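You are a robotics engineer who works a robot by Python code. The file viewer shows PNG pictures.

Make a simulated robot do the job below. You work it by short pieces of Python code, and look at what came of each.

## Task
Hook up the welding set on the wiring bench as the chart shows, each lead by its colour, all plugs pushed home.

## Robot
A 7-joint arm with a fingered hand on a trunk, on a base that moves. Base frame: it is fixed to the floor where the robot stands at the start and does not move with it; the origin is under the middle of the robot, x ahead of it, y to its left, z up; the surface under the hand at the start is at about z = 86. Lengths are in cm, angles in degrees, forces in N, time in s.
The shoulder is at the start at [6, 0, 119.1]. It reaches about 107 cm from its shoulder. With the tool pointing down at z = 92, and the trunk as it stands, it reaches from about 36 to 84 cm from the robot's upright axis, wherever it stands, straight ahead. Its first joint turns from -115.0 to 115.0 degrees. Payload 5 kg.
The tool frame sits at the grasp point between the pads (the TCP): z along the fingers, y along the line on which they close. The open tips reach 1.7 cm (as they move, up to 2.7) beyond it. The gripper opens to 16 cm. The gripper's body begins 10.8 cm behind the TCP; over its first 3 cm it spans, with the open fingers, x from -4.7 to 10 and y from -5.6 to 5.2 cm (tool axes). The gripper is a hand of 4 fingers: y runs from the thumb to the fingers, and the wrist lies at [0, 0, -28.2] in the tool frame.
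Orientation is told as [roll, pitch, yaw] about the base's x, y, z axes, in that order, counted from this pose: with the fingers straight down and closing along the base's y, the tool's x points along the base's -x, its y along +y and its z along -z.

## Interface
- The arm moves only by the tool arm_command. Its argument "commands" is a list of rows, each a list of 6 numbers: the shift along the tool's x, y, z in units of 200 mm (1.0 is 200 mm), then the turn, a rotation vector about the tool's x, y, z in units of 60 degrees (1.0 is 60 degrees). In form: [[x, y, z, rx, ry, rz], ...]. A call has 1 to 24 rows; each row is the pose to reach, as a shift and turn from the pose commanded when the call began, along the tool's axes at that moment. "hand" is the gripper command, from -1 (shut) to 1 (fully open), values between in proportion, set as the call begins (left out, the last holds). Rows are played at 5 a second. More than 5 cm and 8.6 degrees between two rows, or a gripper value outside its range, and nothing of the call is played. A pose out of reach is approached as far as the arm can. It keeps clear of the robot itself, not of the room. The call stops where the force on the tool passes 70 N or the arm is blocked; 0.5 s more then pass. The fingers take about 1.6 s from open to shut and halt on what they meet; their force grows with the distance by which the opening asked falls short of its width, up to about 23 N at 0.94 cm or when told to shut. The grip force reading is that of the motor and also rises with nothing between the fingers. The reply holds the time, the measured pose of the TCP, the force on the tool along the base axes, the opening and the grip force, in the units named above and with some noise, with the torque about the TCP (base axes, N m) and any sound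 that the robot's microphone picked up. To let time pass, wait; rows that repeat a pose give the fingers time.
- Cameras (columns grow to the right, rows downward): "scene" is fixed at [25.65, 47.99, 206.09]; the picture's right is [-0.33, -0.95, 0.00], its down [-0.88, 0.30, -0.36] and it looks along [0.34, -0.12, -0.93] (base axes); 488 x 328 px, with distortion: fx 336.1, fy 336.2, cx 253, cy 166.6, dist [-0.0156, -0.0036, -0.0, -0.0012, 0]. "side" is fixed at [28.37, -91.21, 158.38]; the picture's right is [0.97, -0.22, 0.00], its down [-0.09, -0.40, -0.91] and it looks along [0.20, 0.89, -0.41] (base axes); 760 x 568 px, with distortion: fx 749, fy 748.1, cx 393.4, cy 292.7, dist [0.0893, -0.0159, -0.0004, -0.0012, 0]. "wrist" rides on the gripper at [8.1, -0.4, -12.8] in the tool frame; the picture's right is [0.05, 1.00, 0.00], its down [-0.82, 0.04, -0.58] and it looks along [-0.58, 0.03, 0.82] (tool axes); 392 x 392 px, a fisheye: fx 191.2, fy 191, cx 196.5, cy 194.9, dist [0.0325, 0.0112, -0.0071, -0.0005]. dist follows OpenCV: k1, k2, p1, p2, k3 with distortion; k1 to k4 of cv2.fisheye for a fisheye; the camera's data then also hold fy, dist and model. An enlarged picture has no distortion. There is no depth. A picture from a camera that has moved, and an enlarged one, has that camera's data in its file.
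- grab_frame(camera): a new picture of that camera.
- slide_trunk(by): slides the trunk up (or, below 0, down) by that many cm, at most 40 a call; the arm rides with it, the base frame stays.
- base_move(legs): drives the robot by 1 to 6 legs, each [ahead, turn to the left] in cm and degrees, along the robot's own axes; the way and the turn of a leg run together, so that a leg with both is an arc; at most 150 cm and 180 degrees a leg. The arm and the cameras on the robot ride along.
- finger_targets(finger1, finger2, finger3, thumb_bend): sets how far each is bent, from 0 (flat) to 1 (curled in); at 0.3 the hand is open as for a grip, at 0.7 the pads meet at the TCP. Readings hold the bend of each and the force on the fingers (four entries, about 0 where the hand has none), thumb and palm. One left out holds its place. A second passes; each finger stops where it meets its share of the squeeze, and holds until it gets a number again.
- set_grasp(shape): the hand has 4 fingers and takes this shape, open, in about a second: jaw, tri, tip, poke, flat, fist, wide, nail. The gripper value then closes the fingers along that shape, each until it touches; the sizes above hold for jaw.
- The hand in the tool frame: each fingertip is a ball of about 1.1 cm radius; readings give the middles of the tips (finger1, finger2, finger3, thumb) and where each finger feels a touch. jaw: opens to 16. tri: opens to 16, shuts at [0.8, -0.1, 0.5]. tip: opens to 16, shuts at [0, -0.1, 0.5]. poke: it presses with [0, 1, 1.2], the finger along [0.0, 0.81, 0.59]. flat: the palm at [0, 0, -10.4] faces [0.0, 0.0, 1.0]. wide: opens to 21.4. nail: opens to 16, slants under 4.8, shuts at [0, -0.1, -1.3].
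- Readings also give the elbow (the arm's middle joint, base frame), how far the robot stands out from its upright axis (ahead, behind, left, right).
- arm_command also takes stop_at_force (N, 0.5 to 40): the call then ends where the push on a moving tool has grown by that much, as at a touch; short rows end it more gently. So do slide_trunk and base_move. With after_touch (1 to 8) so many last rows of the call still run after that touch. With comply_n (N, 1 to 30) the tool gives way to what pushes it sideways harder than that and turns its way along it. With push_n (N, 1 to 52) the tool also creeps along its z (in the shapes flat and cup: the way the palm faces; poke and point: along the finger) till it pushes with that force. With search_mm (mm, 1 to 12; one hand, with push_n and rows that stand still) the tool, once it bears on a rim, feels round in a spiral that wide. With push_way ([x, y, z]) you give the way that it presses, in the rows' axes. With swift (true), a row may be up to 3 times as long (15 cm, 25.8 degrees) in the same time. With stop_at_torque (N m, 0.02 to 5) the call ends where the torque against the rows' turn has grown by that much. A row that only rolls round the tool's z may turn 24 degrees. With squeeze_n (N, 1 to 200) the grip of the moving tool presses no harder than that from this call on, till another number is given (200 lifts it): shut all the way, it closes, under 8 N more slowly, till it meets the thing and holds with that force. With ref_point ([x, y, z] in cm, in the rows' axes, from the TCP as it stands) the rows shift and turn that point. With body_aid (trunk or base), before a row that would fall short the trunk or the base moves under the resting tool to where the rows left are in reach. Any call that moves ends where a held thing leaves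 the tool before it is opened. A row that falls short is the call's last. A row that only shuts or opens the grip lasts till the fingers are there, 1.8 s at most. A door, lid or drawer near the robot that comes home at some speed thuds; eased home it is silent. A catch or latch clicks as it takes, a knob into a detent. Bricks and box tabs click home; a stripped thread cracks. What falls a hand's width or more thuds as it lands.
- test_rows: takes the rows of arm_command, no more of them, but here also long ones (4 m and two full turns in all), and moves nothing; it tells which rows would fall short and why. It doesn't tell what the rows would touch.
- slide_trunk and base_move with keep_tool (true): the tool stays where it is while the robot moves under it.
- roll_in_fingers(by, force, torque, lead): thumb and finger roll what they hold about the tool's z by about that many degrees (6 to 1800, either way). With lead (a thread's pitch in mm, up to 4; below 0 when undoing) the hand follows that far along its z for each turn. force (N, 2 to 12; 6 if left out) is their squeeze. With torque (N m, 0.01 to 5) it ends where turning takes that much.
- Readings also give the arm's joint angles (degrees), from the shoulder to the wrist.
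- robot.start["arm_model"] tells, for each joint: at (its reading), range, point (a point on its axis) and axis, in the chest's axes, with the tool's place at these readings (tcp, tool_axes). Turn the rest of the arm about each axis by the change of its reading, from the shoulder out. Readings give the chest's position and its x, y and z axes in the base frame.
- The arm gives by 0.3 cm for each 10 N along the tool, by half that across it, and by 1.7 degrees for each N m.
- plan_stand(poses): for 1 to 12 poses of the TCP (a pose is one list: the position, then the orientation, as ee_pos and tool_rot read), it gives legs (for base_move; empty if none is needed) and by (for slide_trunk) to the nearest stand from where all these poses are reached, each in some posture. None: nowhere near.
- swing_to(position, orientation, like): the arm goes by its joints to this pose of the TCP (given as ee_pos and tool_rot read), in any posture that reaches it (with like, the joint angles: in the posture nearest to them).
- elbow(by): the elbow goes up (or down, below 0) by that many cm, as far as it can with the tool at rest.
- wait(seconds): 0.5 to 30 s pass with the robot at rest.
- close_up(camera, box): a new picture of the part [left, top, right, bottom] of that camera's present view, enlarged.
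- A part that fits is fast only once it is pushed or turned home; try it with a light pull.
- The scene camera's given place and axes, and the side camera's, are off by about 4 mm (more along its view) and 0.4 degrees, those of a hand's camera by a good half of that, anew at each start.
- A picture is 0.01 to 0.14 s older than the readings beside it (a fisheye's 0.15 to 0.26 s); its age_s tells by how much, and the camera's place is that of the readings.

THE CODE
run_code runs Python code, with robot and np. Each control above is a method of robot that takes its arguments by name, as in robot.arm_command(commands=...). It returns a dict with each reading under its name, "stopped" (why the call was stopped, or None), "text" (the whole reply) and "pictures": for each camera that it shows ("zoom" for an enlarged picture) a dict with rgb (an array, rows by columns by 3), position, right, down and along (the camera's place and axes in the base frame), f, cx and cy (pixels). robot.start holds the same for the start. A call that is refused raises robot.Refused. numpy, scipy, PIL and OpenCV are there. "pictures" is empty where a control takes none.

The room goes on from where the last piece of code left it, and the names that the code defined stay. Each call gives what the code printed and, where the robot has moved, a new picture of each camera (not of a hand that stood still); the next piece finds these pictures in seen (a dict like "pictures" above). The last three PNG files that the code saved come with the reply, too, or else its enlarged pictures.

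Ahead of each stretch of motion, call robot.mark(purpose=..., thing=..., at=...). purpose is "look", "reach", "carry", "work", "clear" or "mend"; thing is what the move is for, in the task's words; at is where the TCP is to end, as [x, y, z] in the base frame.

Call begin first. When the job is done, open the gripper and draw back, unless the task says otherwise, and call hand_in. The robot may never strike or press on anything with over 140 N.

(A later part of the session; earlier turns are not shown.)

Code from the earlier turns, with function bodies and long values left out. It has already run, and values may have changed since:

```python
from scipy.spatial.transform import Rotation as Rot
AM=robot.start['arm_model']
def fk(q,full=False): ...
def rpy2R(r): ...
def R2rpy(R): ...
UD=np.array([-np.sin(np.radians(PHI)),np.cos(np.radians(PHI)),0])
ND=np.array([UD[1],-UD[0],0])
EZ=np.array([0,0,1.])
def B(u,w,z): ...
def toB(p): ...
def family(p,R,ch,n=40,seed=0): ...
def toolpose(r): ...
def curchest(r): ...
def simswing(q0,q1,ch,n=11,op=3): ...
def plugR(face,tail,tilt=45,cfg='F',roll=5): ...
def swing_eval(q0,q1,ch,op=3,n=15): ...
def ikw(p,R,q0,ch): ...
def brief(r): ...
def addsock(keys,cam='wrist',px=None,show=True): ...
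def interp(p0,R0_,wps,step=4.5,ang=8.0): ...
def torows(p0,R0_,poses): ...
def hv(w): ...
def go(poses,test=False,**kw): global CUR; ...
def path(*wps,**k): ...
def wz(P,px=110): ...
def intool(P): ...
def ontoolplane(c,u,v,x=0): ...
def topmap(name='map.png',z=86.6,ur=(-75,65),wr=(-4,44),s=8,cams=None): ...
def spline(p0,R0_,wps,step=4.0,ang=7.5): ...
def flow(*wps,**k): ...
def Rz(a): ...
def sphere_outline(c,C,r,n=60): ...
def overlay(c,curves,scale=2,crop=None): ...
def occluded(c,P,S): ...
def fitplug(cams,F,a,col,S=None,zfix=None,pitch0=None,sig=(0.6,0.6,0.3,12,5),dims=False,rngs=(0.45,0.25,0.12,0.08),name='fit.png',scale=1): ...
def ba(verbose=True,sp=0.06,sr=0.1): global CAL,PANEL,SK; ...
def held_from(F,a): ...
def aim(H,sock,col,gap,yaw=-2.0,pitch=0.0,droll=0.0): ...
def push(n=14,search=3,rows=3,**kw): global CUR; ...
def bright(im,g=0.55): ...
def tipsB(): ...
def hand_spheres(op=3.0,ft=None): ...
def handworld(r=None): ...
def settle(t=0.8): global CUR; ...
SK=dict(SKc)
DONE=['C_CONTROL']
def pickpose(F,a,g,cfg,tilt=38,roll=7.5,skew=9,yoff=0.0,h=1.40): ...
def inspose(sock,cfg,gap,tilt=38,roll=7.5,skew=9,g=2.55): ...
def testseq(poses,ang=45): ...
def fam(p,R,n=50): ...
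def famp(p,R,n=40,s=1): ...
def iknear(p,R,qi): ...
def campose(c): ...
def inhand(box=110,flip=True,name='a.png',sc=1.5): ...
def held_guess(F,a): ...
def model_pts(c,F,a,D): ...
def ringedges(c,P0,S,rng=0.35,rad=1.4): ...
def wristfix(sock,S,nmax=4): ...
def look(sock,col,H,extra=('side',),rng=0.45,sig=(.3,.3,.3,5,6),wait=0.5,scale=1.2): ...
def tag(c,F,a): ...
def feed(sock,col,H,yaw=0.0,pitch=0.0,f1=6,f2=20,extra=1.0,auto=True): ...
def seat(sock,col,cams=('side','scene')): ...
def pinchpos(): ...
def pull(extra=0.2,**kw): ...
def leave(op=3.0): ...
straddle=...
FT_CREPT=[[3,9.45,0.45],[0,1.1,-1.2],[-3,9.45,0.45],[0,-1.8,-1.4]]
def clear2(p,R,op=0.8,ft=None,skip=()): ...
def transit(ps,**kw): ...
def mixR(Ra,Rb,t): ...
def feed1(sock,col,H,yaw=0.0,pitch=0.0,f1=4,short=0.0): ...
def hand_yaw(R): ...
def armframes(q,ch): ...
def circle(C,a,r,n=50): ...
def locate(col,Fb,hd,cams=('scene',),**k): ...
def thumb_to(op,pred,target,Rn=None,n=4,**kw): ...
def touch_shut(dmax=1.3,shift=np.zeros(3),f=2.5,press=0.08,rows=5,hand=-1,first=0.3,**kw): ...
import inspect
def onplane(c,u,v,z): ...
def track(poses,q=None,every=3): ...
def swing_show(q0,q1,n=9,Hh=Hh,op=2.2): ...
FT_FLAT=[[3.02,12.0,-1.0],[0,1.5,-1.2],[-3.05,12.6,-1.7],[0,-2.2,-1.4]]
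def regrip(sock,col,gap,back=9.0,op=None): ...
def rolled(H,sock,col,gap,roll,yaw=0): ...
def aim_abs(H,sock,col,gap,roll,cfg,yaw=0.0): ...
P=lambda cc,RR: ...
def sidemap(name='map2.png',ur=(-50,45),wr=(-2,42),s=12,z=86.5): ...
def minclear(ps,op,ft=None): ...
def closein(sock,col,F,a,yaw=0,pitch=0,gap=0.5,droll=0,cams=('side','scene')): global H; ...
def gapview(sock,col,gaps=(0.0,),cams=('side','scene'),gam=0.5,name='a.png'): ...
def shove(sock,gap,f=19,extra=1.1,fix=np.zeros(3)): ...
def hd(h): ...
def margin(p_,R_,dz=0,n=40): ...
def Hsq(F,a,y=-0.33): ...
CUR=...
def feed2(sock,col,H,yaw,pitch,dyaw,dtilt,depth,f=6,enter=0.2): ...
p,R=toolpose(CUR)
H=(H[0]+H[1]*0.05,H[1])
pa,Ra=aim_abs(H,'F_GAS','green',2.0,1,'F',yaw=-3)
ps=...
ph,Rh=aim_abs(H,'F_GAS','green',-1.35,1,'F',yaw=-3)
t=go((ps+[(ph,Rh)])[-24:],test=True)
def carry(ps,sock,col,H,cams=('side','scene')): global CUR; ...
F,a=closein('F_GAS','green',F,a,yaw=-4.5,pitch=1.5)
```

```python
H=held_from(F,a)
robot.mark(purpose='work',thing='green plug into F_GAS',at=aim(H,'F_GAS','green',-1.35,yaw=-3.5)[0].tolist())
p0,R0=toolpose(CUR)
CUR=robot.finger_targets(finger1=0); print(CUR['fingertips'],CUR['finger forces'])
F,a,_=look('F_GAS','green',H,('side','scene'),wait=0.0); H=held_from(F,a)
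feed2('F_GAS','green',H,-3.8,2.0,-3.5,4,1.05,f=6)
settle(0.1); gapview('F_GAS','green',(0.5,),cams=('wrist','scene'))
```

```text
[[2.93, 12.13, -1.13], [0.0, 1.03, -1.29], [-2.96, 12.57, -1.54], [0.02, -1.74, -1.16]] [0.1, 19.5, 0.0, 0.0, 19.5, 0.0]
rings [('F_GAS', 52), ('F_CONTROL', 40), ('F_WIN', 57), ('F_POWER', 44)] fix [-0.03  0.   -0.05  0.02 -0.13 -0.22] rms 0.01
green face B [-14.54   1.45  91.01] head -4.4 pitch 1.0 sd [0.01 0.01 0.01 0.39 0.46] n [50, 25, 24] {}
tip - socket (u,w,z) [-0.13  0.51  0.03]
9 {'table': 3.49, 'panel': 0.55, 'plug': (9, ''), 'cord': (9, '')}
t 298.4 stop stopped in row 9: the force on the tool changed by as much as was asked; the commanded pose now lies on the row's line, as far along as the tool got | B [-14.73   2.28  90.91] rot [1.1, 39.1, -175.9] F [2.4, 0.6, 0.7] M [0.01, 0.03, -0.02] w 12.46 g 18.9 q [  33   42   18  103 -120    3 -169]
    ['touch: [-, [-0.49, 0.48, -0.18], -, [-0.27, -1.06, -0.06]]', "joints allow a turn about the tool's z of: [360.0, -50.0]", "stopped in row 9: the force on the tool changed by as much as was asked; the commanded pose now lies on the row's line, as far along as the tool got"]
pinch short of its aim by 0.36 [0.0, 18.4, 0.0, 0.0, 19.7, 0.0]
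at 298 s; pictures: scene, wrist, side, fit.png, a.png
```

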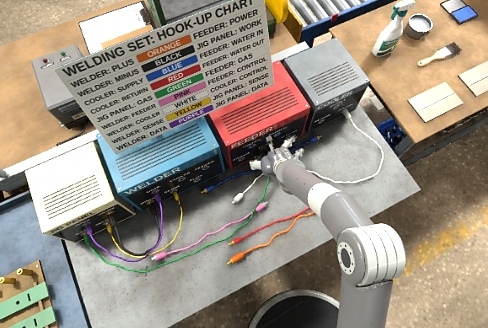

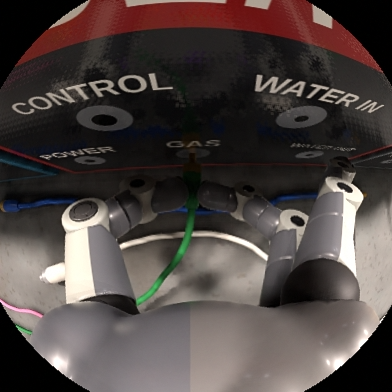

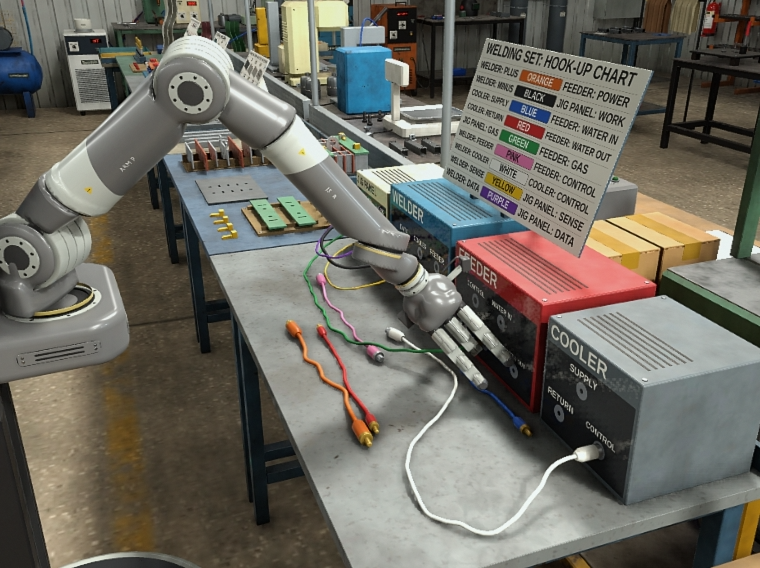

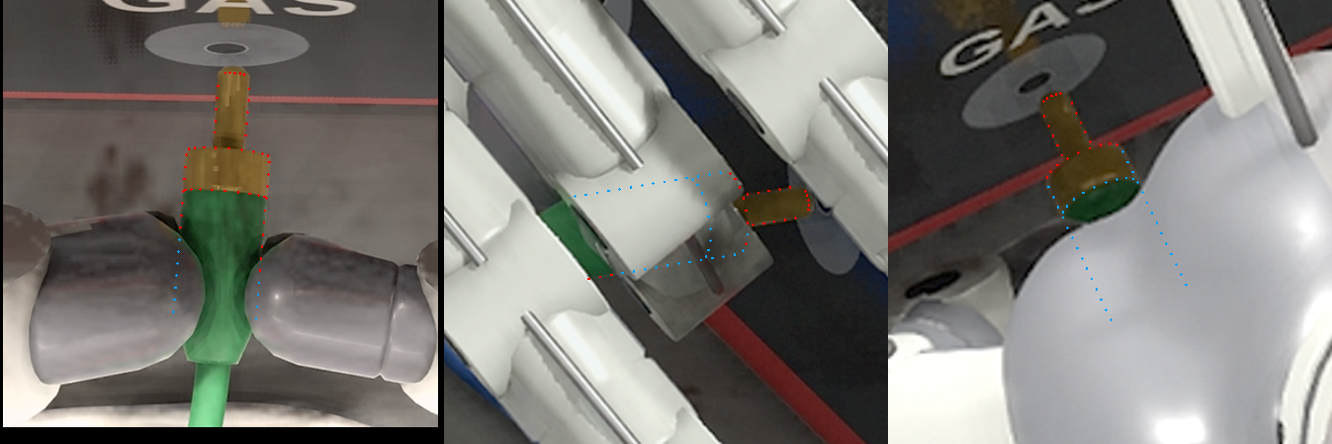

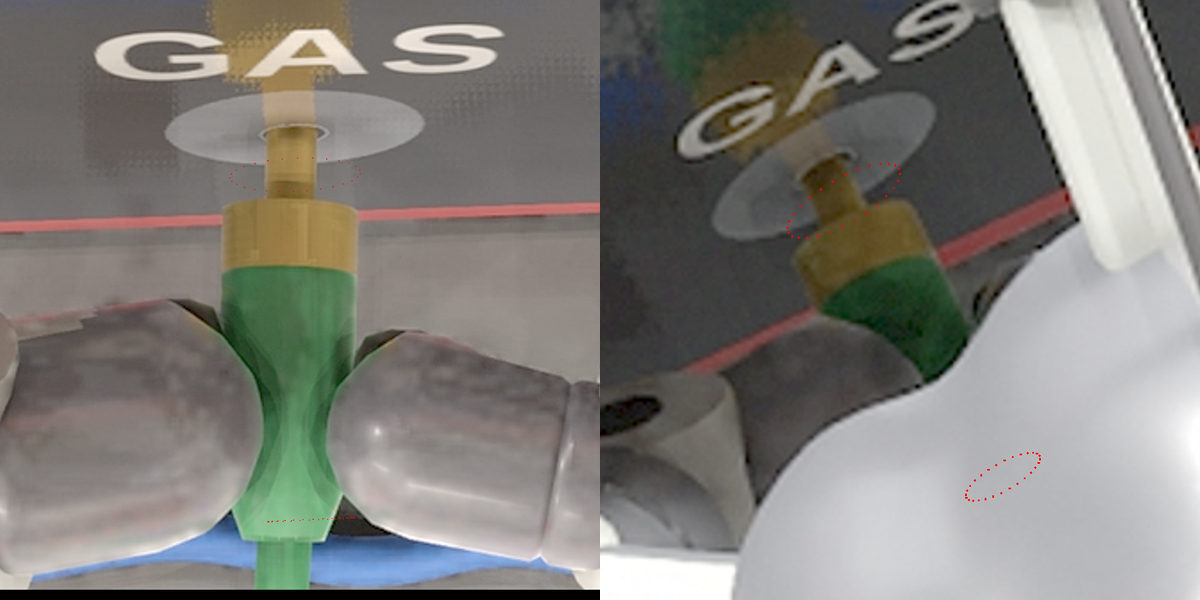

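```python
p,R=toolpose(CUR); H2=(R.T@(SK['F_GAS']-ND*1.0-p),R.T@Rz(-4)@ND)
F,a,_=look('F_GAS','green',H2,('side','scene'),wait=0.0); print(toB(F)-toB(SK['F_GAS']),toB(F-a*2)-toB(SK['F_GAS']))
```

```text
rings [('F_GAS', 55), ('F_CONTROL', 57), ('F_WIN', 53), ('F_POWER', 59)] fix [ 0.01 -0.04  0.1  -0.11 -0.09 -0.04] rms 0.01
green face B [-14.41   0.42  91.04] head -2.9 pitch 9.7 sd [0.01 0.01 0.02 0.4  0.98] n [49, 22, 43] {}
tip - socket (u,w,z) [ 0.04 -0.5   0.27]
[0.1  0.83 0.04] [ 0.2   2.8  -0.29]
at 298 s; pictures: fit.png
```

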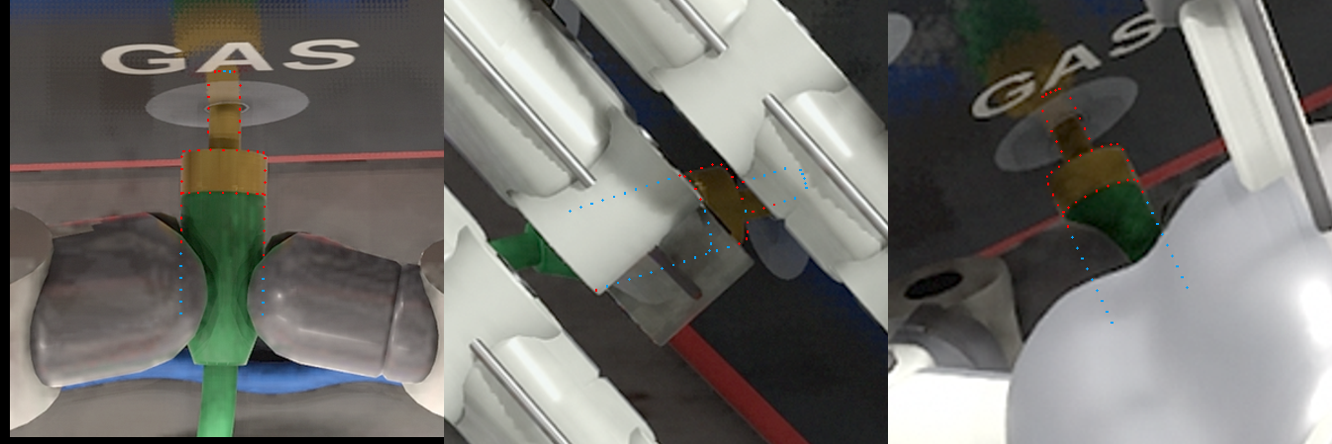

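```python
p,R=toolpose(CUR); d=-UD*0.15+EZ*0.3
ps=[(p+d*0.5+ND*0.03,R),(p+d+ND*0.1,R)]+[(p+d+ND*s,R) for s in (0.22,0.36,0.5,0.62)]
print(go(ps,test=True)[:40],clear2(*ps[-1],0.6,CUR['fingertips']))
go(ps,stop_at_force=7)
p,R=toolpose(CUR); H2=(R.T@(SK['F_GAS']-ND*0.55-p),R.T@Rz(-2)@ND)
F,a,_=look('F_GAS','green',H2,('side','scene'),wait=0.1); print(toB(F)-toB(SK['F_GAS']),toB(F-a*2)-toB(SK['F_GAS']))
```

```text
every row is in reach
fingertips at the  {'table': 3.78, 'panel': 0.11, 'plug': (9, ''), 'cord': (9, '')}
t 299.9 stop None | B [-14.84   1.97  91.4 ] rot [1.2, 39.3, -175.8] F [-5.0, 1.2, -1.2] M [-0.02, 0.0, 0.07] w 12.41 g 18.4 q [  32   41   16  102 -119    2 -168]
    ['touch: [-, [-0.5, 0.51, -0.24], -, [-0.41, -0.98, 0.03]]', "joints allow a turn about the tool's z of: [360.0, -50.0]"]
rings [('F_GAS', 35), ('F_CONTROL', 51), ('F_WIN', 56), ('F_POWER', 57)] fix [-0.07 -0.06 -0.04 -0.08 -0.08 -0.12] rms 0.009
green face B [-15.56   2.98  89.73] head -190.5 pitch -44.1 sd [0.01 0.01 0.01 0.5  0.47] n [31, 28, 4] {}
tip - socket (u,w,z) [-0.87  4.34 -2.21]
[-1.04  3.39 -1.27] [-1.31  1.97  0.12]
at 300 s; pictures: scene, wrist, side, fit.png
```

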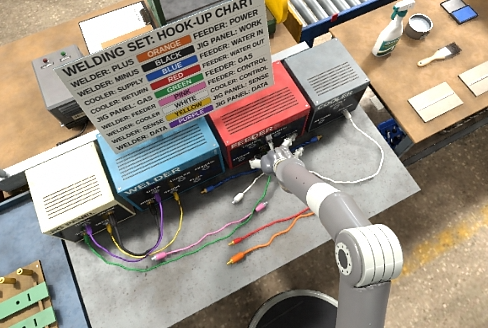

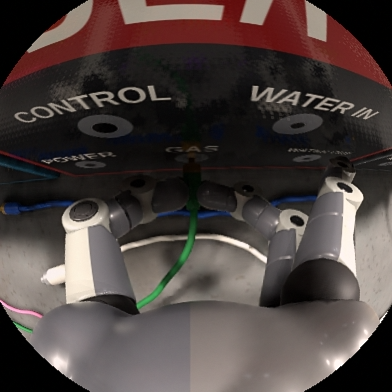

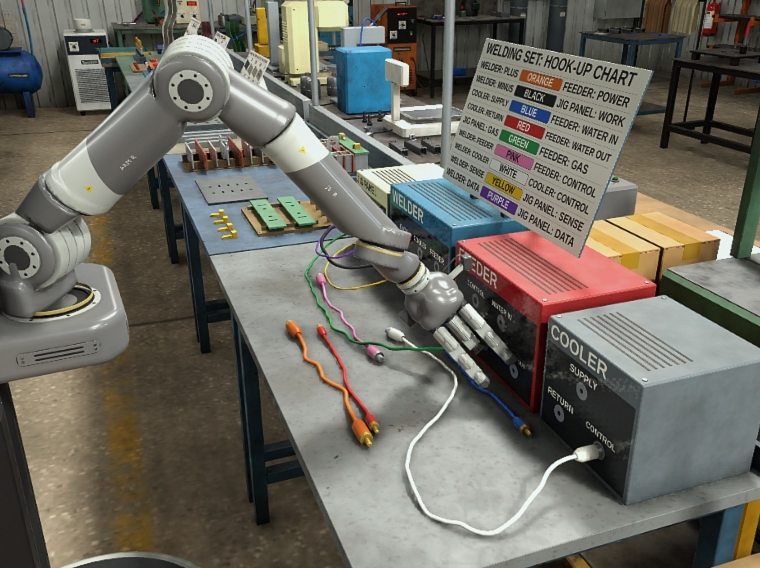

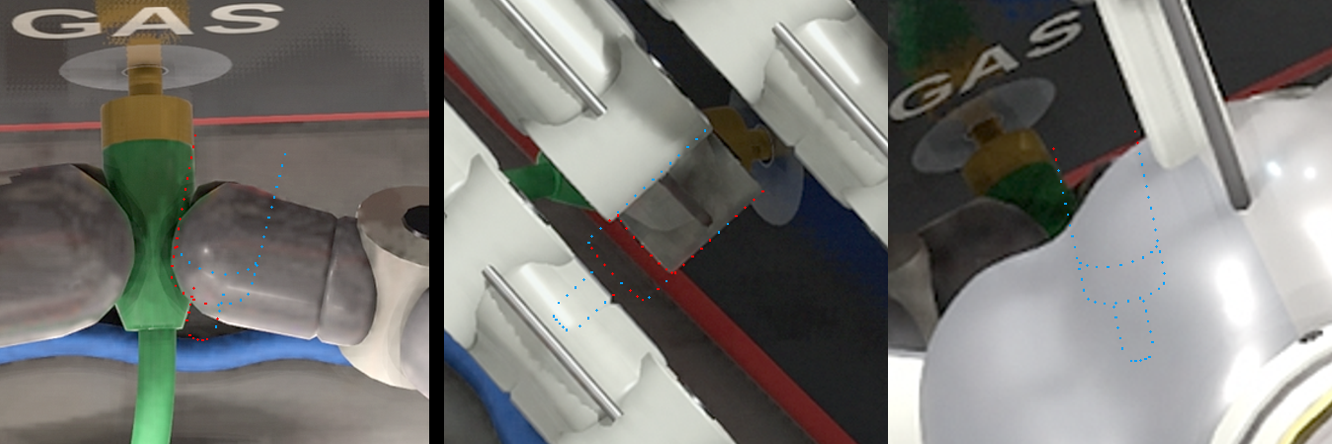

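```python
regrip('F_GAS','green',0.55,back=10,op=2.5)
zw=inhand(flip=False)
```

```text
home clearance {'table': 0.76, 'panel': 0.26, 'plug': (9, ''), 'cord': (9, '')} 10.0
t 301.7 stop None | B [-15.26   2.66  90.07] rot [1.1, 39.4, 178.9] F [0.0, -0.2, -0.1] M [0.02, 0.01, -0.02] w 2.48 g 0.0 q [  33   42   18  104 -126    9 -160]
    ["joints allow a turn about the tool's z of: [360.0, -50.0]"]
pinch - axis [-0.13  3.88 -0.01]
at 302 s; pictures: scene, wrist, side, a.png
```

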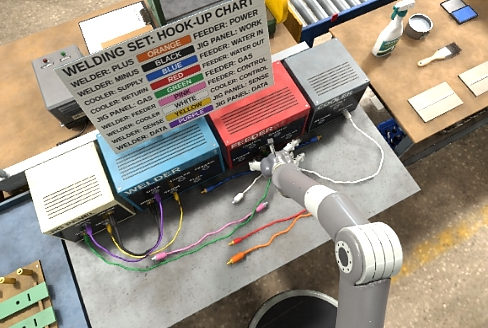

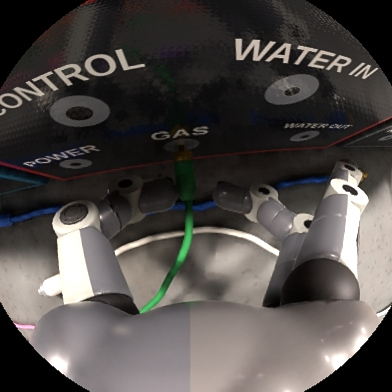

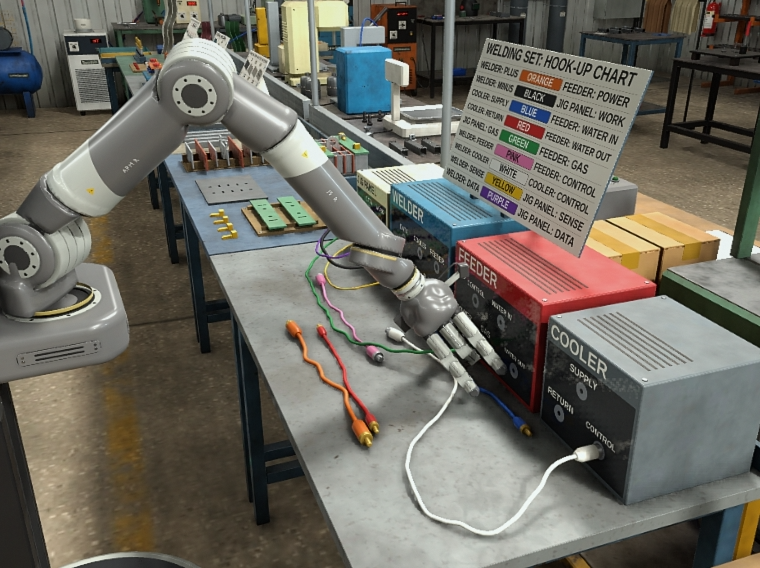

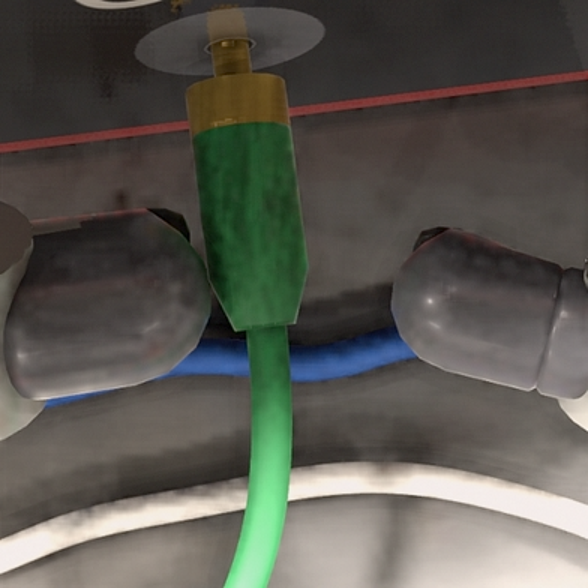

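```python
s=shove('F_GAS',0.55,f=20,extra=1.1,fix=UD*0.3+EZ*0.05); print(s)
settle(0.1); gapview('F_GAS','green',(0.0,),cams=('wrist','scene'))
```

```text
t 304.5 stop None | B [-14.81   1.75  90.11] rot [1.0, 39.2, 179.1] F [-19.6, -2.0, 1.1] M [0.06, -0.14, 0.17] w 0.7 g 23.1 q [  27   42   12  102 -132    5 -150]
    ['touch: [-, [0.18, 0.32, -1.09], -, [0.48, -1.13, -0.87]]', "joints allow a turn about the tool's z of: [360.0, -60.0]", 'heard: snap']
went [ 0.42 -0.96  0.17] [0.0, 25.3, 0.0, 0.1, 23.7, 0.1] [0.27, 0.75, 0.26, 0.56]
True
at 305 s; pictures: scene, wrist, side, a.png
```

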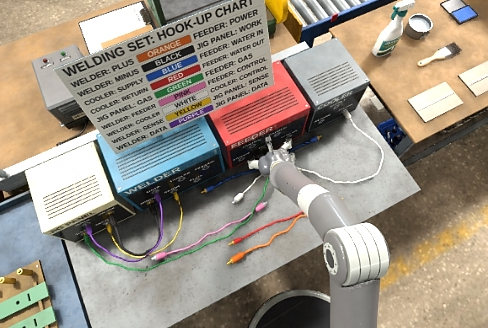

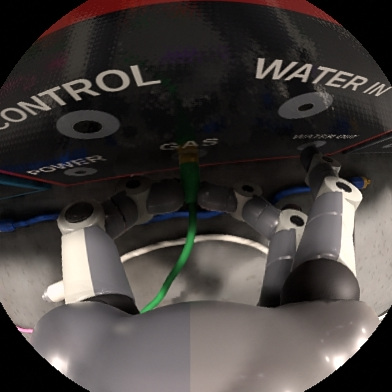

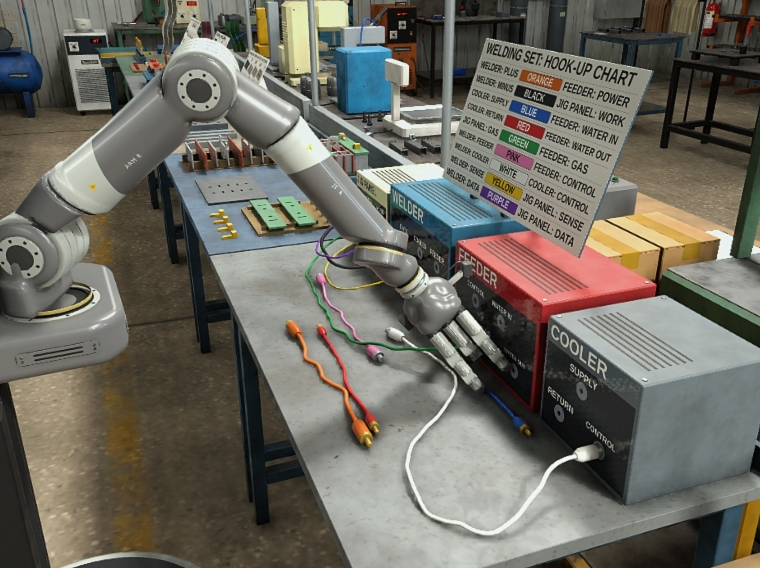

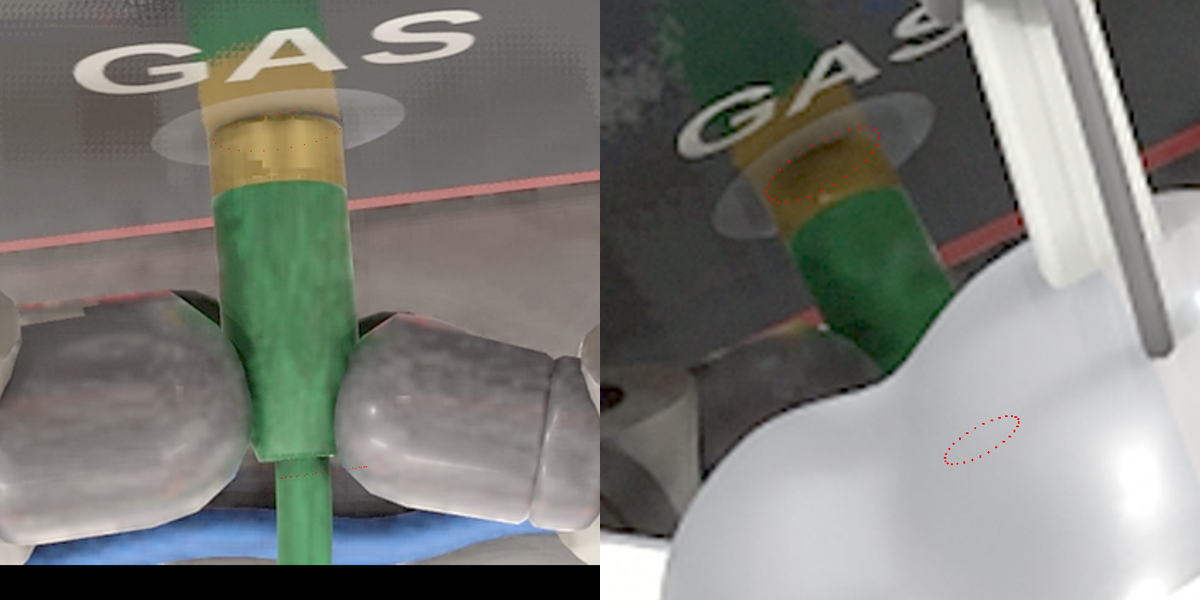

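```python
robot.mark(purpose='work',thing='light pull on green plug',at=(toolpose(CUR)[0]-ND*0.5).tolist())
pull(0.4); DONE.append('F_GAS'); ch=curchest(CUR); print(ch[0])
Fr,ar=locate('red',(-27.1,26.0),-95,cams=('side',))
for tl,rl in ((30,8),(30,15),(35,8),(35,15),(40,15)):
    pi,Ri=inspose('C_RETURN','F',0.5,tilt=tl,roll=rl,skew=5,g=2.5); ps_,Rs_=inspose('C_RETURN','F',0,tilt=tl,roll=rl,skew=10,g=3.15); ps_=ps_-EZ*0.6
    print(tl,rl,[margin(pi,Ri,dz) for dz in (-10,0)],clear2(pi,Ri,0.8,FT_FLAT),clear2(ps_,Rs_,0.8,FT_CREPT))
sidemap()
```

```text
t 305.8 stop None | B [-14.82   2.16  90.05] rot [1.1, 39.4, 179.0] F [6.3, 1.0, 1.0] M [0.0, 0.12, 0.09] w 0.39 g 23.2 q [  28   42   13  103 -133    6 -150]
    ['mean force: [5.58, -0.07, 0.41]', 'touch: [-, [0.2, 0.31, -1.01], -, [0.48, -1.14, -0.7]]', "joints allow a turn about the tool's z of: [360.0, -50.0]"]
pull: went [-0.    0.26  0.09] [0.1, 19.3, 0.1, 0.1, 20.0, 0.0] [0.27, 0.74, 0.27, 0.57]
[ -6.79  33.47 114.94]
red face B [-27.35  26.67  86.81] head -93.7 pitch 0.2 sd [0.01 0.04 0.02 0.33 0.53] n [61] {}
30 8 [(-99, None), (-99, None)] {'table': 4.04, 'panel': -0.68, 'plug': (1.7, 'C_CONTROL'), 'cord': (0.9, 'C_CONTROL')} {'table': 2.21, 'panel': -0.71, 'plug': (-0.8, 'C_CONTROL'), 'cord': (0.3, 'C_CONTROL')}
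30 15 [(-99, None), (-99, None)] {'table': 3.61, 'panel': -0.83, 'plug': (2.9, 'C_CONTROL'), 'cord': (2.1, 'C_CONTROL')} {'table': 3.01, 'panel': -1.01, 'plug': (0.4, 'C_CONTROL'), 'cord': (-0.6, 'C_CONTROL')}
35 8 [(-99, None), (-99, None)] {'table': 4.03, 'panel': 0.25, 'plug': (1.9, 'C_CONTROL'), 'cord': (0.7, 'C_CONTROL')} {'table': 2.08, 'panel': 0.25, 'plug': (-0.5, 'C_CONTROL'), 'cord': (0.3, 'C_CONTROL')}
35 15 [(-99, None), (-99, None)] {'table': 3.6, 'panel': 0.21, 'plug': (2.8, 'C_CONTROL'), 'cord': (1.9, 'C_CONTROL')} {'table': 3.0, 'panel': 0.2, 'plug': (0.7, 'C_CONTROL'), 'cord': (-0.6, 'C_CONTROL')}
40 15 [(-99, None), (50, [52, 27, -90, 90, -122])] {'table': 3.58, 'panel': 0.34, 'plug': (2.6, 'C_CONTROL'), 'cord': (1.7, 'C_CONTROL')} {'table': 2.98, 'panel': 0.22, 'plug': (1.0, 'C_CONTROL'), 'cord': (-0.6, 'C_CONTROL')}
at 306 s; pictures: scene, wrist, side, fit.png, map2.png
```

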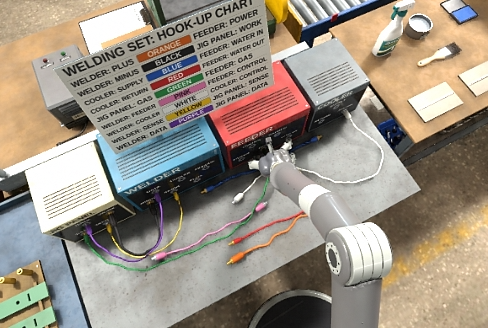

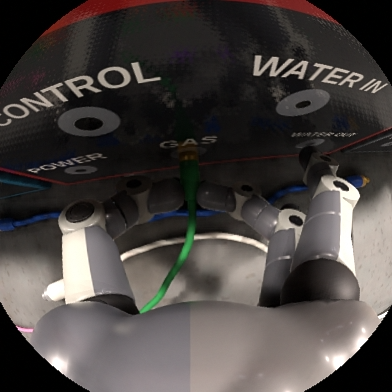

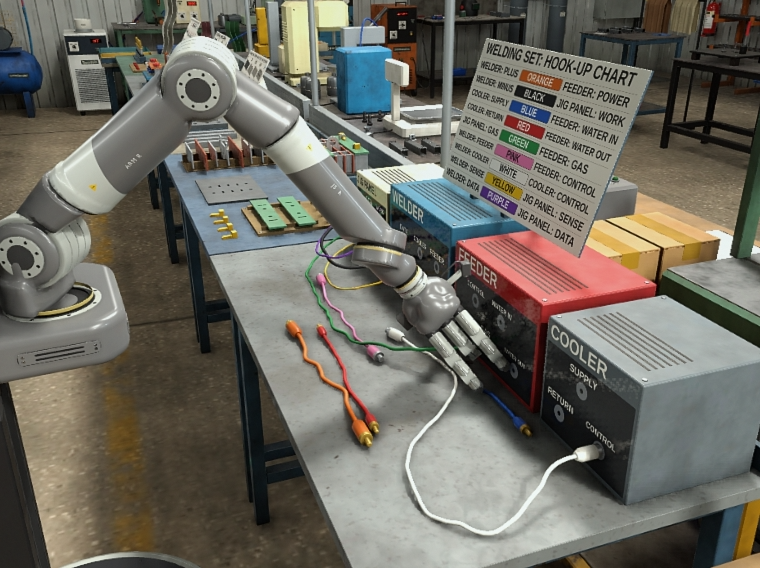

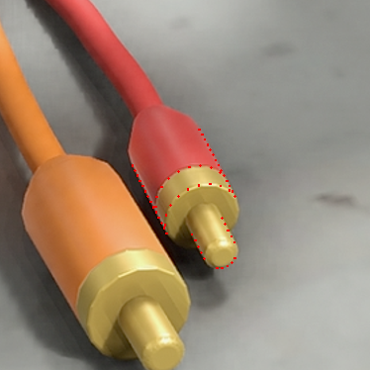

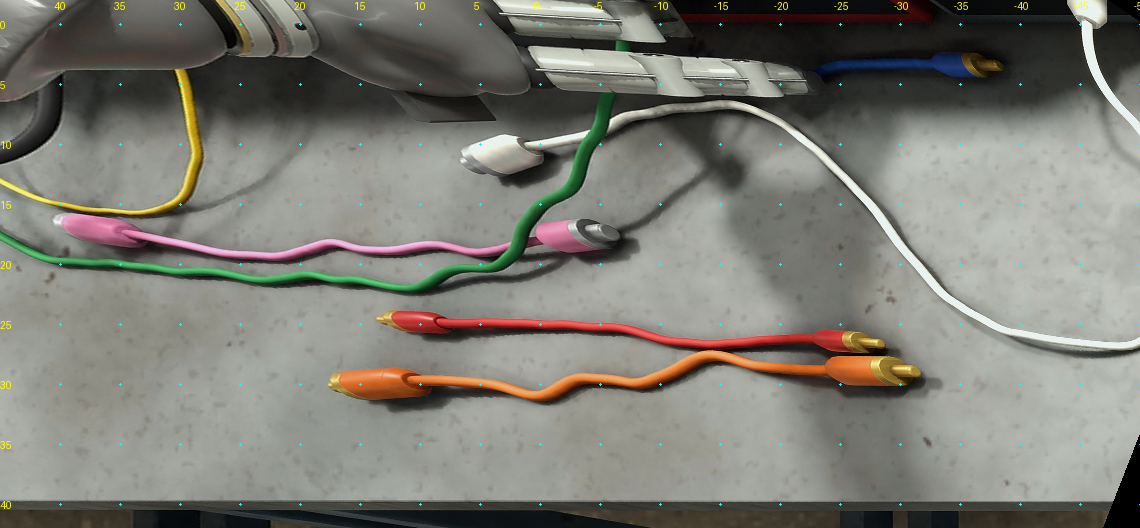

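```python
def famall(p_,R_,dz=0,n=120):
    c2=(ch[0]+EZ*dz,ch[1]); Fm=family(p_,R_,c2,n)
    if len(Fm)==0: print('   none'); return
    Fm=Fm[np.abs(Fm[:,2])<100]
    for s in (1,-1):
        G=Fm[Fm[:,5]*s>0]; G=G[np.argsort(G[:,2])]
        if len(G): print('  ',' '.join(str(np.round(q[[2,3,4,5,6]]).astype(int).tolist()) for q in G[np.unique(np.linspace(0,len(G)-1,8).astype(int))]))
for tl,rl in ((36,14),(42,14),(48,14)):
    pi,Ri=inspose('C_RETURN','F',0.2,tilt=tl,roll=rl,skew=7,g=2.5); print(tl,rl)
    for dz in (0,-12): famall(pi,Ri,dz)
ar0=ar.copy(); ar0[2]=0
pp,Rp=pickpose(Fr,ar0,2.5,'F',tilt=38,roll=11,skew=12); print('pick'); famall(pp,Rp)
```

```text
36 14
   none
   none
42 14
   [-65, 29, 33, 86, -143] [-47, 29, 15, 82, -138] [-24, 29, -7, 78, -132] [-10, 29, -22, 78, -128] [9, 29, -41, 79, -123] [23, 29, -56, 81, -121] [28, 29, -62, 82, -120] [70, 29, -108, 93, -119]
   [-63, 29, -100, -85, 87] [-48, 29, -116, -82, 88] [-40, 29, -125, -80, 89] [-27, 29, -139, -79, 92] [-8, 29, -160, -78, 97] [29, 29, 164, -82, 107] [35, 29, 158, -83, 109] [80, 29, 119, -96, 118]
   none
48 14
   [-66, 46, 44, 75, -149] [-41, 46, 20, 65, -139] [-15, 46, -7, 61, -127] [-4, 46, -20, 61, -122] [14, 46, -40, 62, -115] [26, 46, -53, 65, -111] [36, 46, -65, 68, -109] [74, 46, -110, 85, -108]
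   [-65, 46, -95, -74, 72] [-50, 46, -114, -68, 74] [-39, 46, -127, -65, 77] [-27, 46, -140, -62, 81] [-10, 46, -161, -61, 88] [24, 46, 164, -64, 103] [29, 46, 159, -66, 105] [62, 46, 129, -78, 117]
   [-64, 38, 31, 86, -149] [-37, 38, 7, 79, -140] [-18, 38, -10, 76, -133] [-4, 38, -24, 76, -129] [15, 38, -43, 77, -123] [28, 38, -56, 80, -120] [39, 38, -68, 82, -119] [90, 38, -126, 102, -121]
   [-65, 38, -98, -86, 81] [-47, 39, -118, -81, 83] [-39, 38, -126, -79, 84] [-27, 38, -138, -77, 87] [-6, 38, -160, -76, 94] [35, 38, 163, -81, 107] [39, 38, 160, -82, 108] [78, 38, 127, -97, 120]
pick
   [-93, 97, 44, 116, -95] [-42, 97, 13, 64, -48] [-20, 97, -6, 59, -31] [-8, 97, -16, 59, -23] [2, 97, -25, 59, -17] [13, 97, -34, 61, -11] [27, 97, -47, 64, -3] [71, 97, -99, 96, 8]
   [-78, 97, -84, -94, 156] [-56, 97, -115, -72, 160] [-49, 97, -123, -68, 163] [-39, 97, -135, -63, 169] [-34, 97, -140, -62, 172] [32, 97, 164, -66, -145] [50, 97, 151, -76, -132] [99, 97, 138, -142, -84]
at 306 s; pictures: none, as the robot has not moved
```

```python
used=set()
def names(co):
    s=set(co.co_names)
    for c in co.co_consts:
        if inspect.iscode(c): s|=names(c)
    return s
for n,f in list(globals().items()):
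    if inspect.isfunction(f) and f.__globals__ is globals():
        for k in names(f.__code__):
            if k in globals() and not callable(globals()[k]) and not inspect.ismodule(globals()[k]): used.add(k)
print(sorted(used))
```

```text
['AM', 'BO', 'CAL', 'COL', 'CUR', 'DIM', 'DONE', 'EZ', 'FT_CREPT', 'H', 'JR', 'Ja', 'Jp', 'ND', 'ORG', 'PANEL', 'PC', 'PCC', 'PHI', 'Q0', 'R0', 'S0', 'SK', 'THP', 'Tc', 'UD', 'UPPER', 'WC', 'WR', 'ZL', 'ch', 'pi', 'pv', 'r_', 'robot', 'seen', 'x']
at 306 s; pictures: none, as the robot has not moved
```

```python
print(R0); print(AM['tool_axes']); print(toolpose(CUR)[1]); print(CUR['tool_rot'])
print(rpy2R.__globals__ is globals(), rpy2R.__globals__['R0'])
print(fk(np.array(CUR['joint angles'])))
```

```text
[[ 0.82  0.11  0.56]
 [ 0.1  -0.99  0.04]
 [ 0.56  0.02 -0.83]]
[[-1.0, -0.0001, 0.0001], [-0.0001, 1.0, 0.0001], [-0.0001, 0.0001, -1.0]]
[[-0.99 -0.07  0.09]
 [-0.07  1.   -0.06]
 [-0.08 -0.07 -0.99]]
[1.1, 39.4, 179.0]
True [[ 0.82  0.11  0.56]
 [ 0.1  -0.99  0.04]
 [ 0.56  0.02 -0.83]]
(array([ 75.37, -21.15, -24.73]), array([[-0.99,  0.13,  0.07],
       [ 0.12,  0.99, -0.08],
       [-0.08, -0.07, -0.99]]))
at 306 s; pictures: none, as the robot has not moved
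```

```python
R0=np.diag([-1.,1.,-1.])
p,R=toolpose(CUR); print(R)
print(np.array(CUR['fingertips'])@R.T+p)
print(go([(p-ND*3+EZ*3,R)],test=True)); print(-ND*3+EZ*3)
pf,Rf=fk(np.array(CUR['joint angles'])); print(ch[1]@pf+ch[0],p); print(ch[1]@Rf)
print(seen['wrist']['position'],p+R@np.array([8.1,-0.4,-12.8]))
for k in ['AM','BO','CAL','Q0','Tc','UPPER','WC','WR','ZL','PANEL','PC','PCC','PHI']: print(k,type(globals()[k]),np.shape(globals()[k]) if isinstance(globals()[k],np.ndarray) else '')
for n_,f_ in list(globals().items()):
    if inspect.isfunction(f_) and f_.__globals__ is globals():
        bad=names(f_.__code__)&{'pi','pv','r_','x','Tc','BO'}
        if bad-{'pi','r_','x'}: print(n_,bad)
```

```text
[[ 0.77 -0.03  0.63]
 [-0.01 -1.   -0.03]
 [ 0.63  0.01 -0.77]]
[[73.62 17.99 91.73]
 [70.49 26.51 90.97]
 [68.99 18.02 87.85]
 [70.51 29.48 91.16]]
every row is in reach
fingertips at the last pose, as now bent (base frame): [[70.4, 17.5, 94.8], [67.3, 26.0, 94.0], [65.8, 17.6, 90.9], [67.3, 29.0, 94.2]]
[-2.97 -0.44  3.  ]
[71.24 27.41 90.17] [71.27 27.41 90.05]
[[ 0.77 -0.03  0.63]
 [-0.01 -1.   -0.03]
 [ 0.63  0.02 -0.77]]
[ 69.4   27.97 105.18] [ 69.42  28.09 105.07]
AM <class 'dict'> 
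BO <class 'list'> 
CAL <class 'dict'> 
Q0 <class 'numpy.ndarray'> (7,)
Tc <class 'list'> 
UPPER <class 'list'> 
WC <class 'NoneType'> 
WR <class 'numpy.ndarray'> (3, 3)
ZL <class 'list'> 
PANEL <class 'numpy.ndarray'> (8,)
PC <class 'numpy.ndarray'> (3,)
PCC <class 'numpy.ndarray'> (3,)
PHI <class 'float'> 
P {'pv'}
ba {'r_', 'BO', 'x'}
addsock {'BO'}
settle {'Tc'}
campose {'Tc'}
at 306 s; pictures: scene, wrist, side
```

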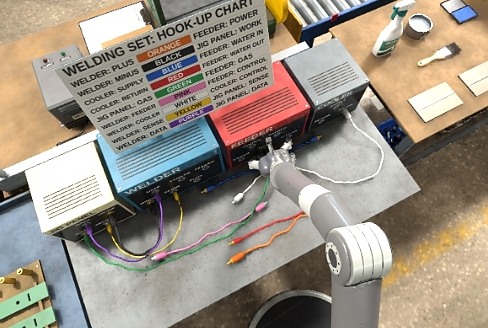

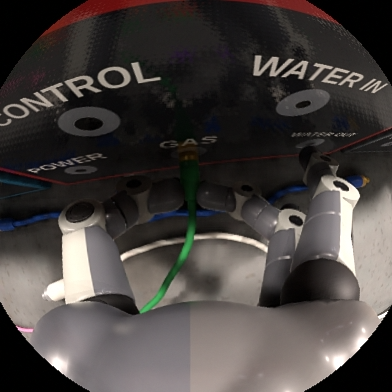

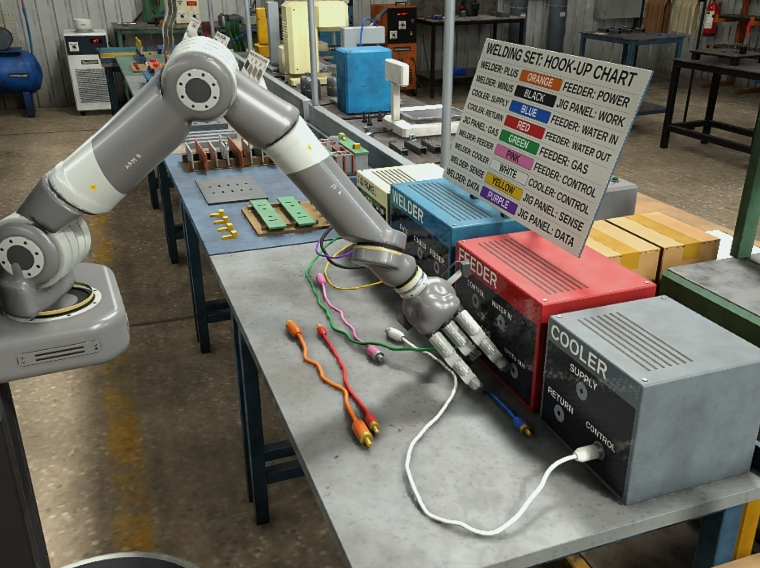

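```python
def torows(p0,R0_,poses):
    assert np.allclose(R0,np.diag([-1,1,-1]),atol=1e-3) and abs(ND[0]-0.989)<0.01 and EZ[2]==1
    return [[*(R0_.T@(p-p0)/20).tolist(),*(np.degrees(Rot.from_matrix(R0_.T@R).as_rotvec())/60).tolist()] for p,R in poses]
for tl,rl in ((35,14),(40,14)):
    pi,Ri=inspose('C_RETURN','F',0.2,tilt=tl,roll=rl,skew=7,g=2.5); print(tl,rl)
    for dz in (0,-12): famall(pi,Ri,dz)
pp,Rp=pickpose(Fr,ar0,2.5,'F',tilt=38,roll=11,skew=12); print('pick'); famall(pp,Rp)
```

```text
35 14
   [-63, 76, 85, 52, -7] [-30, 76, 62, 29, 3] [-7, 76, 31, 18, 26] [5, 76, 0, 15, 51] [10, 76, -13, 16, 61] [15, 76, -26, 16, 71] [37, 76, -70, 26, 96] [67, 76, -107, 48, 97]
   [-97, 76, -30, -81, -138] [-16, 76, -124, -21, -155] [-12, 76, -131, -20, -151] [-4, 76, -149, -17, -139] [14, 76, 164, -16, -102] [32, 76, 130, -23, -76] [53, 76, 108, -36, -62] [64, 76, 100, -45, -59]
   [-71, 74, 73, 62, -1] [-44, 74, 53, 44, 10] [-21, 74, 30, 33, 25] [0, 74, 3, 29, 44] [9, 74, -10, 29, 54] [26, 74, -36, 31, 70] [46, 74, -64, 38, 82] [77, 74, -103, 60, 86]
   [-99, 74, -40, -86, -134] [-39, 74, -111, -41, -146] [-21, 74, -133, -33, -138] [-14, 74, -143, -31, -133] [-2, 74, -160, -29, -122] [28, 74, 157, -32, -93] [43, 74, 139, -37, -80] [69, 74, 115, -53, -65]
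40 14
   [-61, 80, 95, 51, -17] [-18, 80, 74, 21, -12] [-8, 80, 63, 15, -5] [6, 80, 29, 8, 25] [14, 80, -10, 7, 59] [18, 80, -27, 8, 74] [30, 80, -67, 14, 103] [65, 80, -110, 40, 105]
   [-96, 80, -24, -81, -144] [1, 80, -127, -10, -167] [2, 80, -131, -10, -164] [4, 80, -138, -9, -159] [9, 80, -161, -8, -140] [19, 80, 152, -8, -98] [37, 80, 110, -18, -63] [81, 80, 84, -54, -56]
   [-65, 79, 79, 56, -8] [-40, 79, 63, 38, 0] [-15, 79, 39, 26, 17] [3, 79, 14, 21, 36] [14, 79, -7, 20, 53] [29, 79, -36, 22, 73] [48, 79, -67, 31, 89] [77, 79, -105, 53, 91]
   [-98, 79, -34, -85, -140] [-31, 79, -108, -33, -159] [-19, 79, -122, -27, -154] [-11, 79, -134, -24, -147] [2, 79, -154, -21, -134] [26, 79, 160, -22, -100] [47, 79, 129, -30, -76] [66, 79, 111, -43, -65]
pick
   [-80, 100, 33, 71, 122] [-59, 100, 6, 55, 149] [-47, 100, -13, 53, 164] [-15, 100, -51, 60, -171] [4, 100, -69, 69, -164] [16, 100, -79, 75, -162] [35, 100, -95, 89, -161] [75, 100, -157, 143, 172]
   [-78, 100, -111, -69, -18] [-56, 100, -150, -54, 2] [-52, 100, -157, -53, 6] [-18, 100, 164, -59, 39] [-15, 100, 161, -60, 42] [-4, 100, 154, -65, 49] [14, 100, 145, -74, 59] [44, 100, 134, -97, 76]
at 306 s; pictures: none, as the robot has not moved
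```

```python
F,a=Fr,ar0/np.linalg.norm(ar0)
pp,Rp=pickpose(F,a,2.45,'F',tilt=37,roll=11,skew=12); hov=pp+EZ*2.0
p,R=toolpose(CUR); hold,wp=leave()
w0=(p-ND*1.8+EZ*2.6,R)
wps=[(p-ND*7+EZ*5.5-UD*1.5,mixR(R,Rp,0.1)),(B(-21,20,96),mixR(R,Rp,0.65)),(hov+EZ*2.5+UD*0.8,Rp),(hov,Rp)]
ps=[w0]+spline(*w0,wps); print(len(ps),go(ps,test=True)[:60],minclear(ps,2.4)); q=track(ps,every=5)
pi,Ri=inspose('C_RETURN','F',0.3,tilt=35,roll=14,skew=4,g=2.4)
ps2=spline(pp,Rp,[(pp+EZ*6-UD*2,mixR(Rp,Ri,0.08)),(B(-40,22,97),mixR(Rp,Ri,0.55)),(pi-ND*6+EZ*2.5,Ri),(pi,Ri)]); track(ps2,q=q,every=3)
allp=ps[1::2]+ps2[1::2]+[ps2[-1]]; print(len(allp),go(allp,test=True)[:200])
allp=ps[2::3]+ps2; print(len(allp),go(allp[-24:],test=True)[:200])
```

```text
15 every row is in reach
fingertips at the last pose, as now be {'table': 1.93, 'panel': 3.29, 'plug': (1.8, 'F_GAS'), 'cord': (1.5, 'F_GAS')}
0 [-14.82   3.96  92.65] [  29   37   13  107 -132    5 -150] 0.0
5 [-18.62  14.98  95.9 ] [ -38   48  -65  117 -109  -21 -105] 0.0
10 [-21.9   22.28  95.62] [ -43   70  -80  109 -118  -54  -44] 0.0
14 [-25.56  27.13  88.81] [ -32   80  -76  101 -117  -68  -17] 0.0
0 [-26.54  27.13  90.6 ] [ -33   78  -78  103 -118  -64  -24] 0.0
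3 [-32.56  26.24  95.29] [ -31   70  -79  110 -118  -46  -60] 0.01
6 [-39.09  23.33  96.87] [ -18   55  -69  110 -113  -27 -103] 0.01
9 [-40.3   18.96  96.53] [   1   40  -45  108 -107  -14 -147] 0.01
12 [-40.57  11.5   94.36] [  26   41  -17   97 -111  -14 -170] 0.01
15 [-40.6    1.6   90.59] [  27   54  -15   76 -121  -23 -160] 0.0
16 every row is in reach
fingertips at the last pose, as now bent (base frame): [[78.7, -6.6, 94.2], [74.7, 1.2, 91.8], [73.9, -7.8, 90.8], [74.4, 4.1, 91.2]]
21 every row is in reach
fingertips at the last pose, as now bent (base frame): [[78.7, -6.6, 94.2], [74.7, 1.2, 91.8], [73.9, -7.8, 90.8], [74.4, 4.1, 91.2]]
at 306 s; pictures: scene, wrist, side
```

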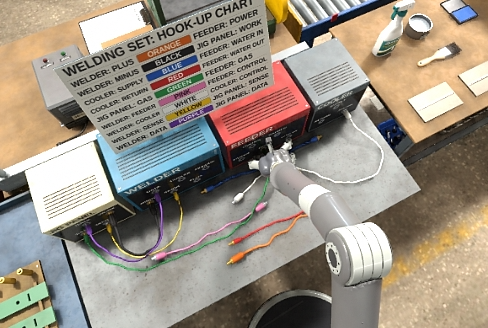

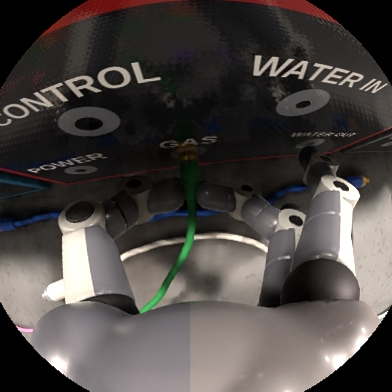

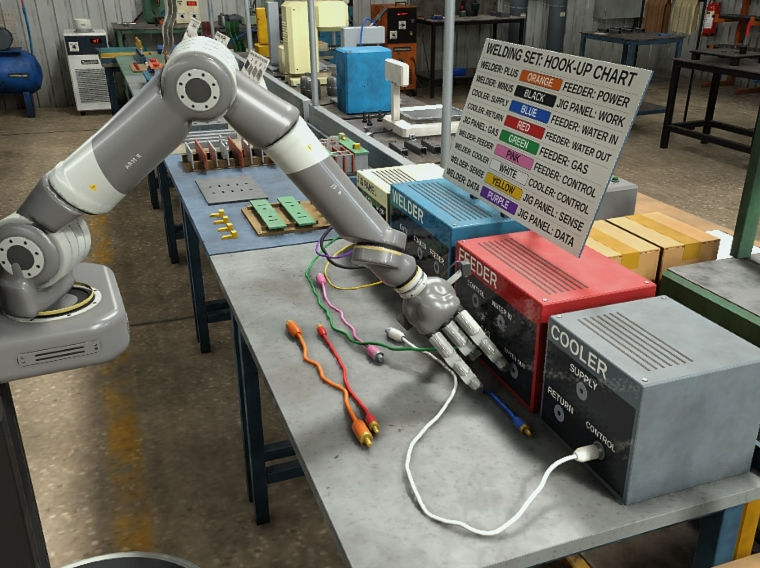

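```python
robot.mark(purpose='clear',thing='green plug in F_GAS',at=w0[0].tolist())
go(hold+interp(p,R,[(*w0,1.6)]),hand=hv(2.4))
robot.mark(purpose='reach',thing='red plug',at=hov.tolist())
if transit(flow(*wps)):
    settle(0.3); F,a=locate('red',toB(F)[:2],-93.7,cams=('side','wrist')); straddle(F,a,'red'); print(tipsB(),CUR['elbow'])
```

```text
t 308.3 stop None | B [-14.86   4.07  92.57] rot [1.1, 39.4, 178.8] F [0.0, 0.1, -0.5] M [-0.01, -0.01, -0.01] w 2.53 g 0.1 q [  29   37   13  107 -133    5 -149]
    ["joints allow a turn about the tool's z of: [360.0, -50.0]"]
t 312.6 stop None | B [-25.42  27.19  89.16] rot [13.6, 36.0, 91.0] F [0.1, -0.2, -0.7] M [0.0, -0.02, -0.02] w 2.53 g 0.0 q [ -32   79  -76  101 -118  -67  -17]
    ["joints allow a turn about the tool's z of: [190.0, -180.0]"]
red face B [-27.3   26.64  86.77] head -93.6 pitch 0.5 sd [0.   0.01 0.01 0.19 0.51] n [61, 55] {}
[[-24.07  38.85  94.16]
 [-24.38  28.98  90.34]
 [-19.39  38.01  90.44]
 [-25.43  24.4   89.54]] [29.6, 58.4, 121.32]
at 313 s; pictures: scene, wrist, side, fit.png, a.png
```

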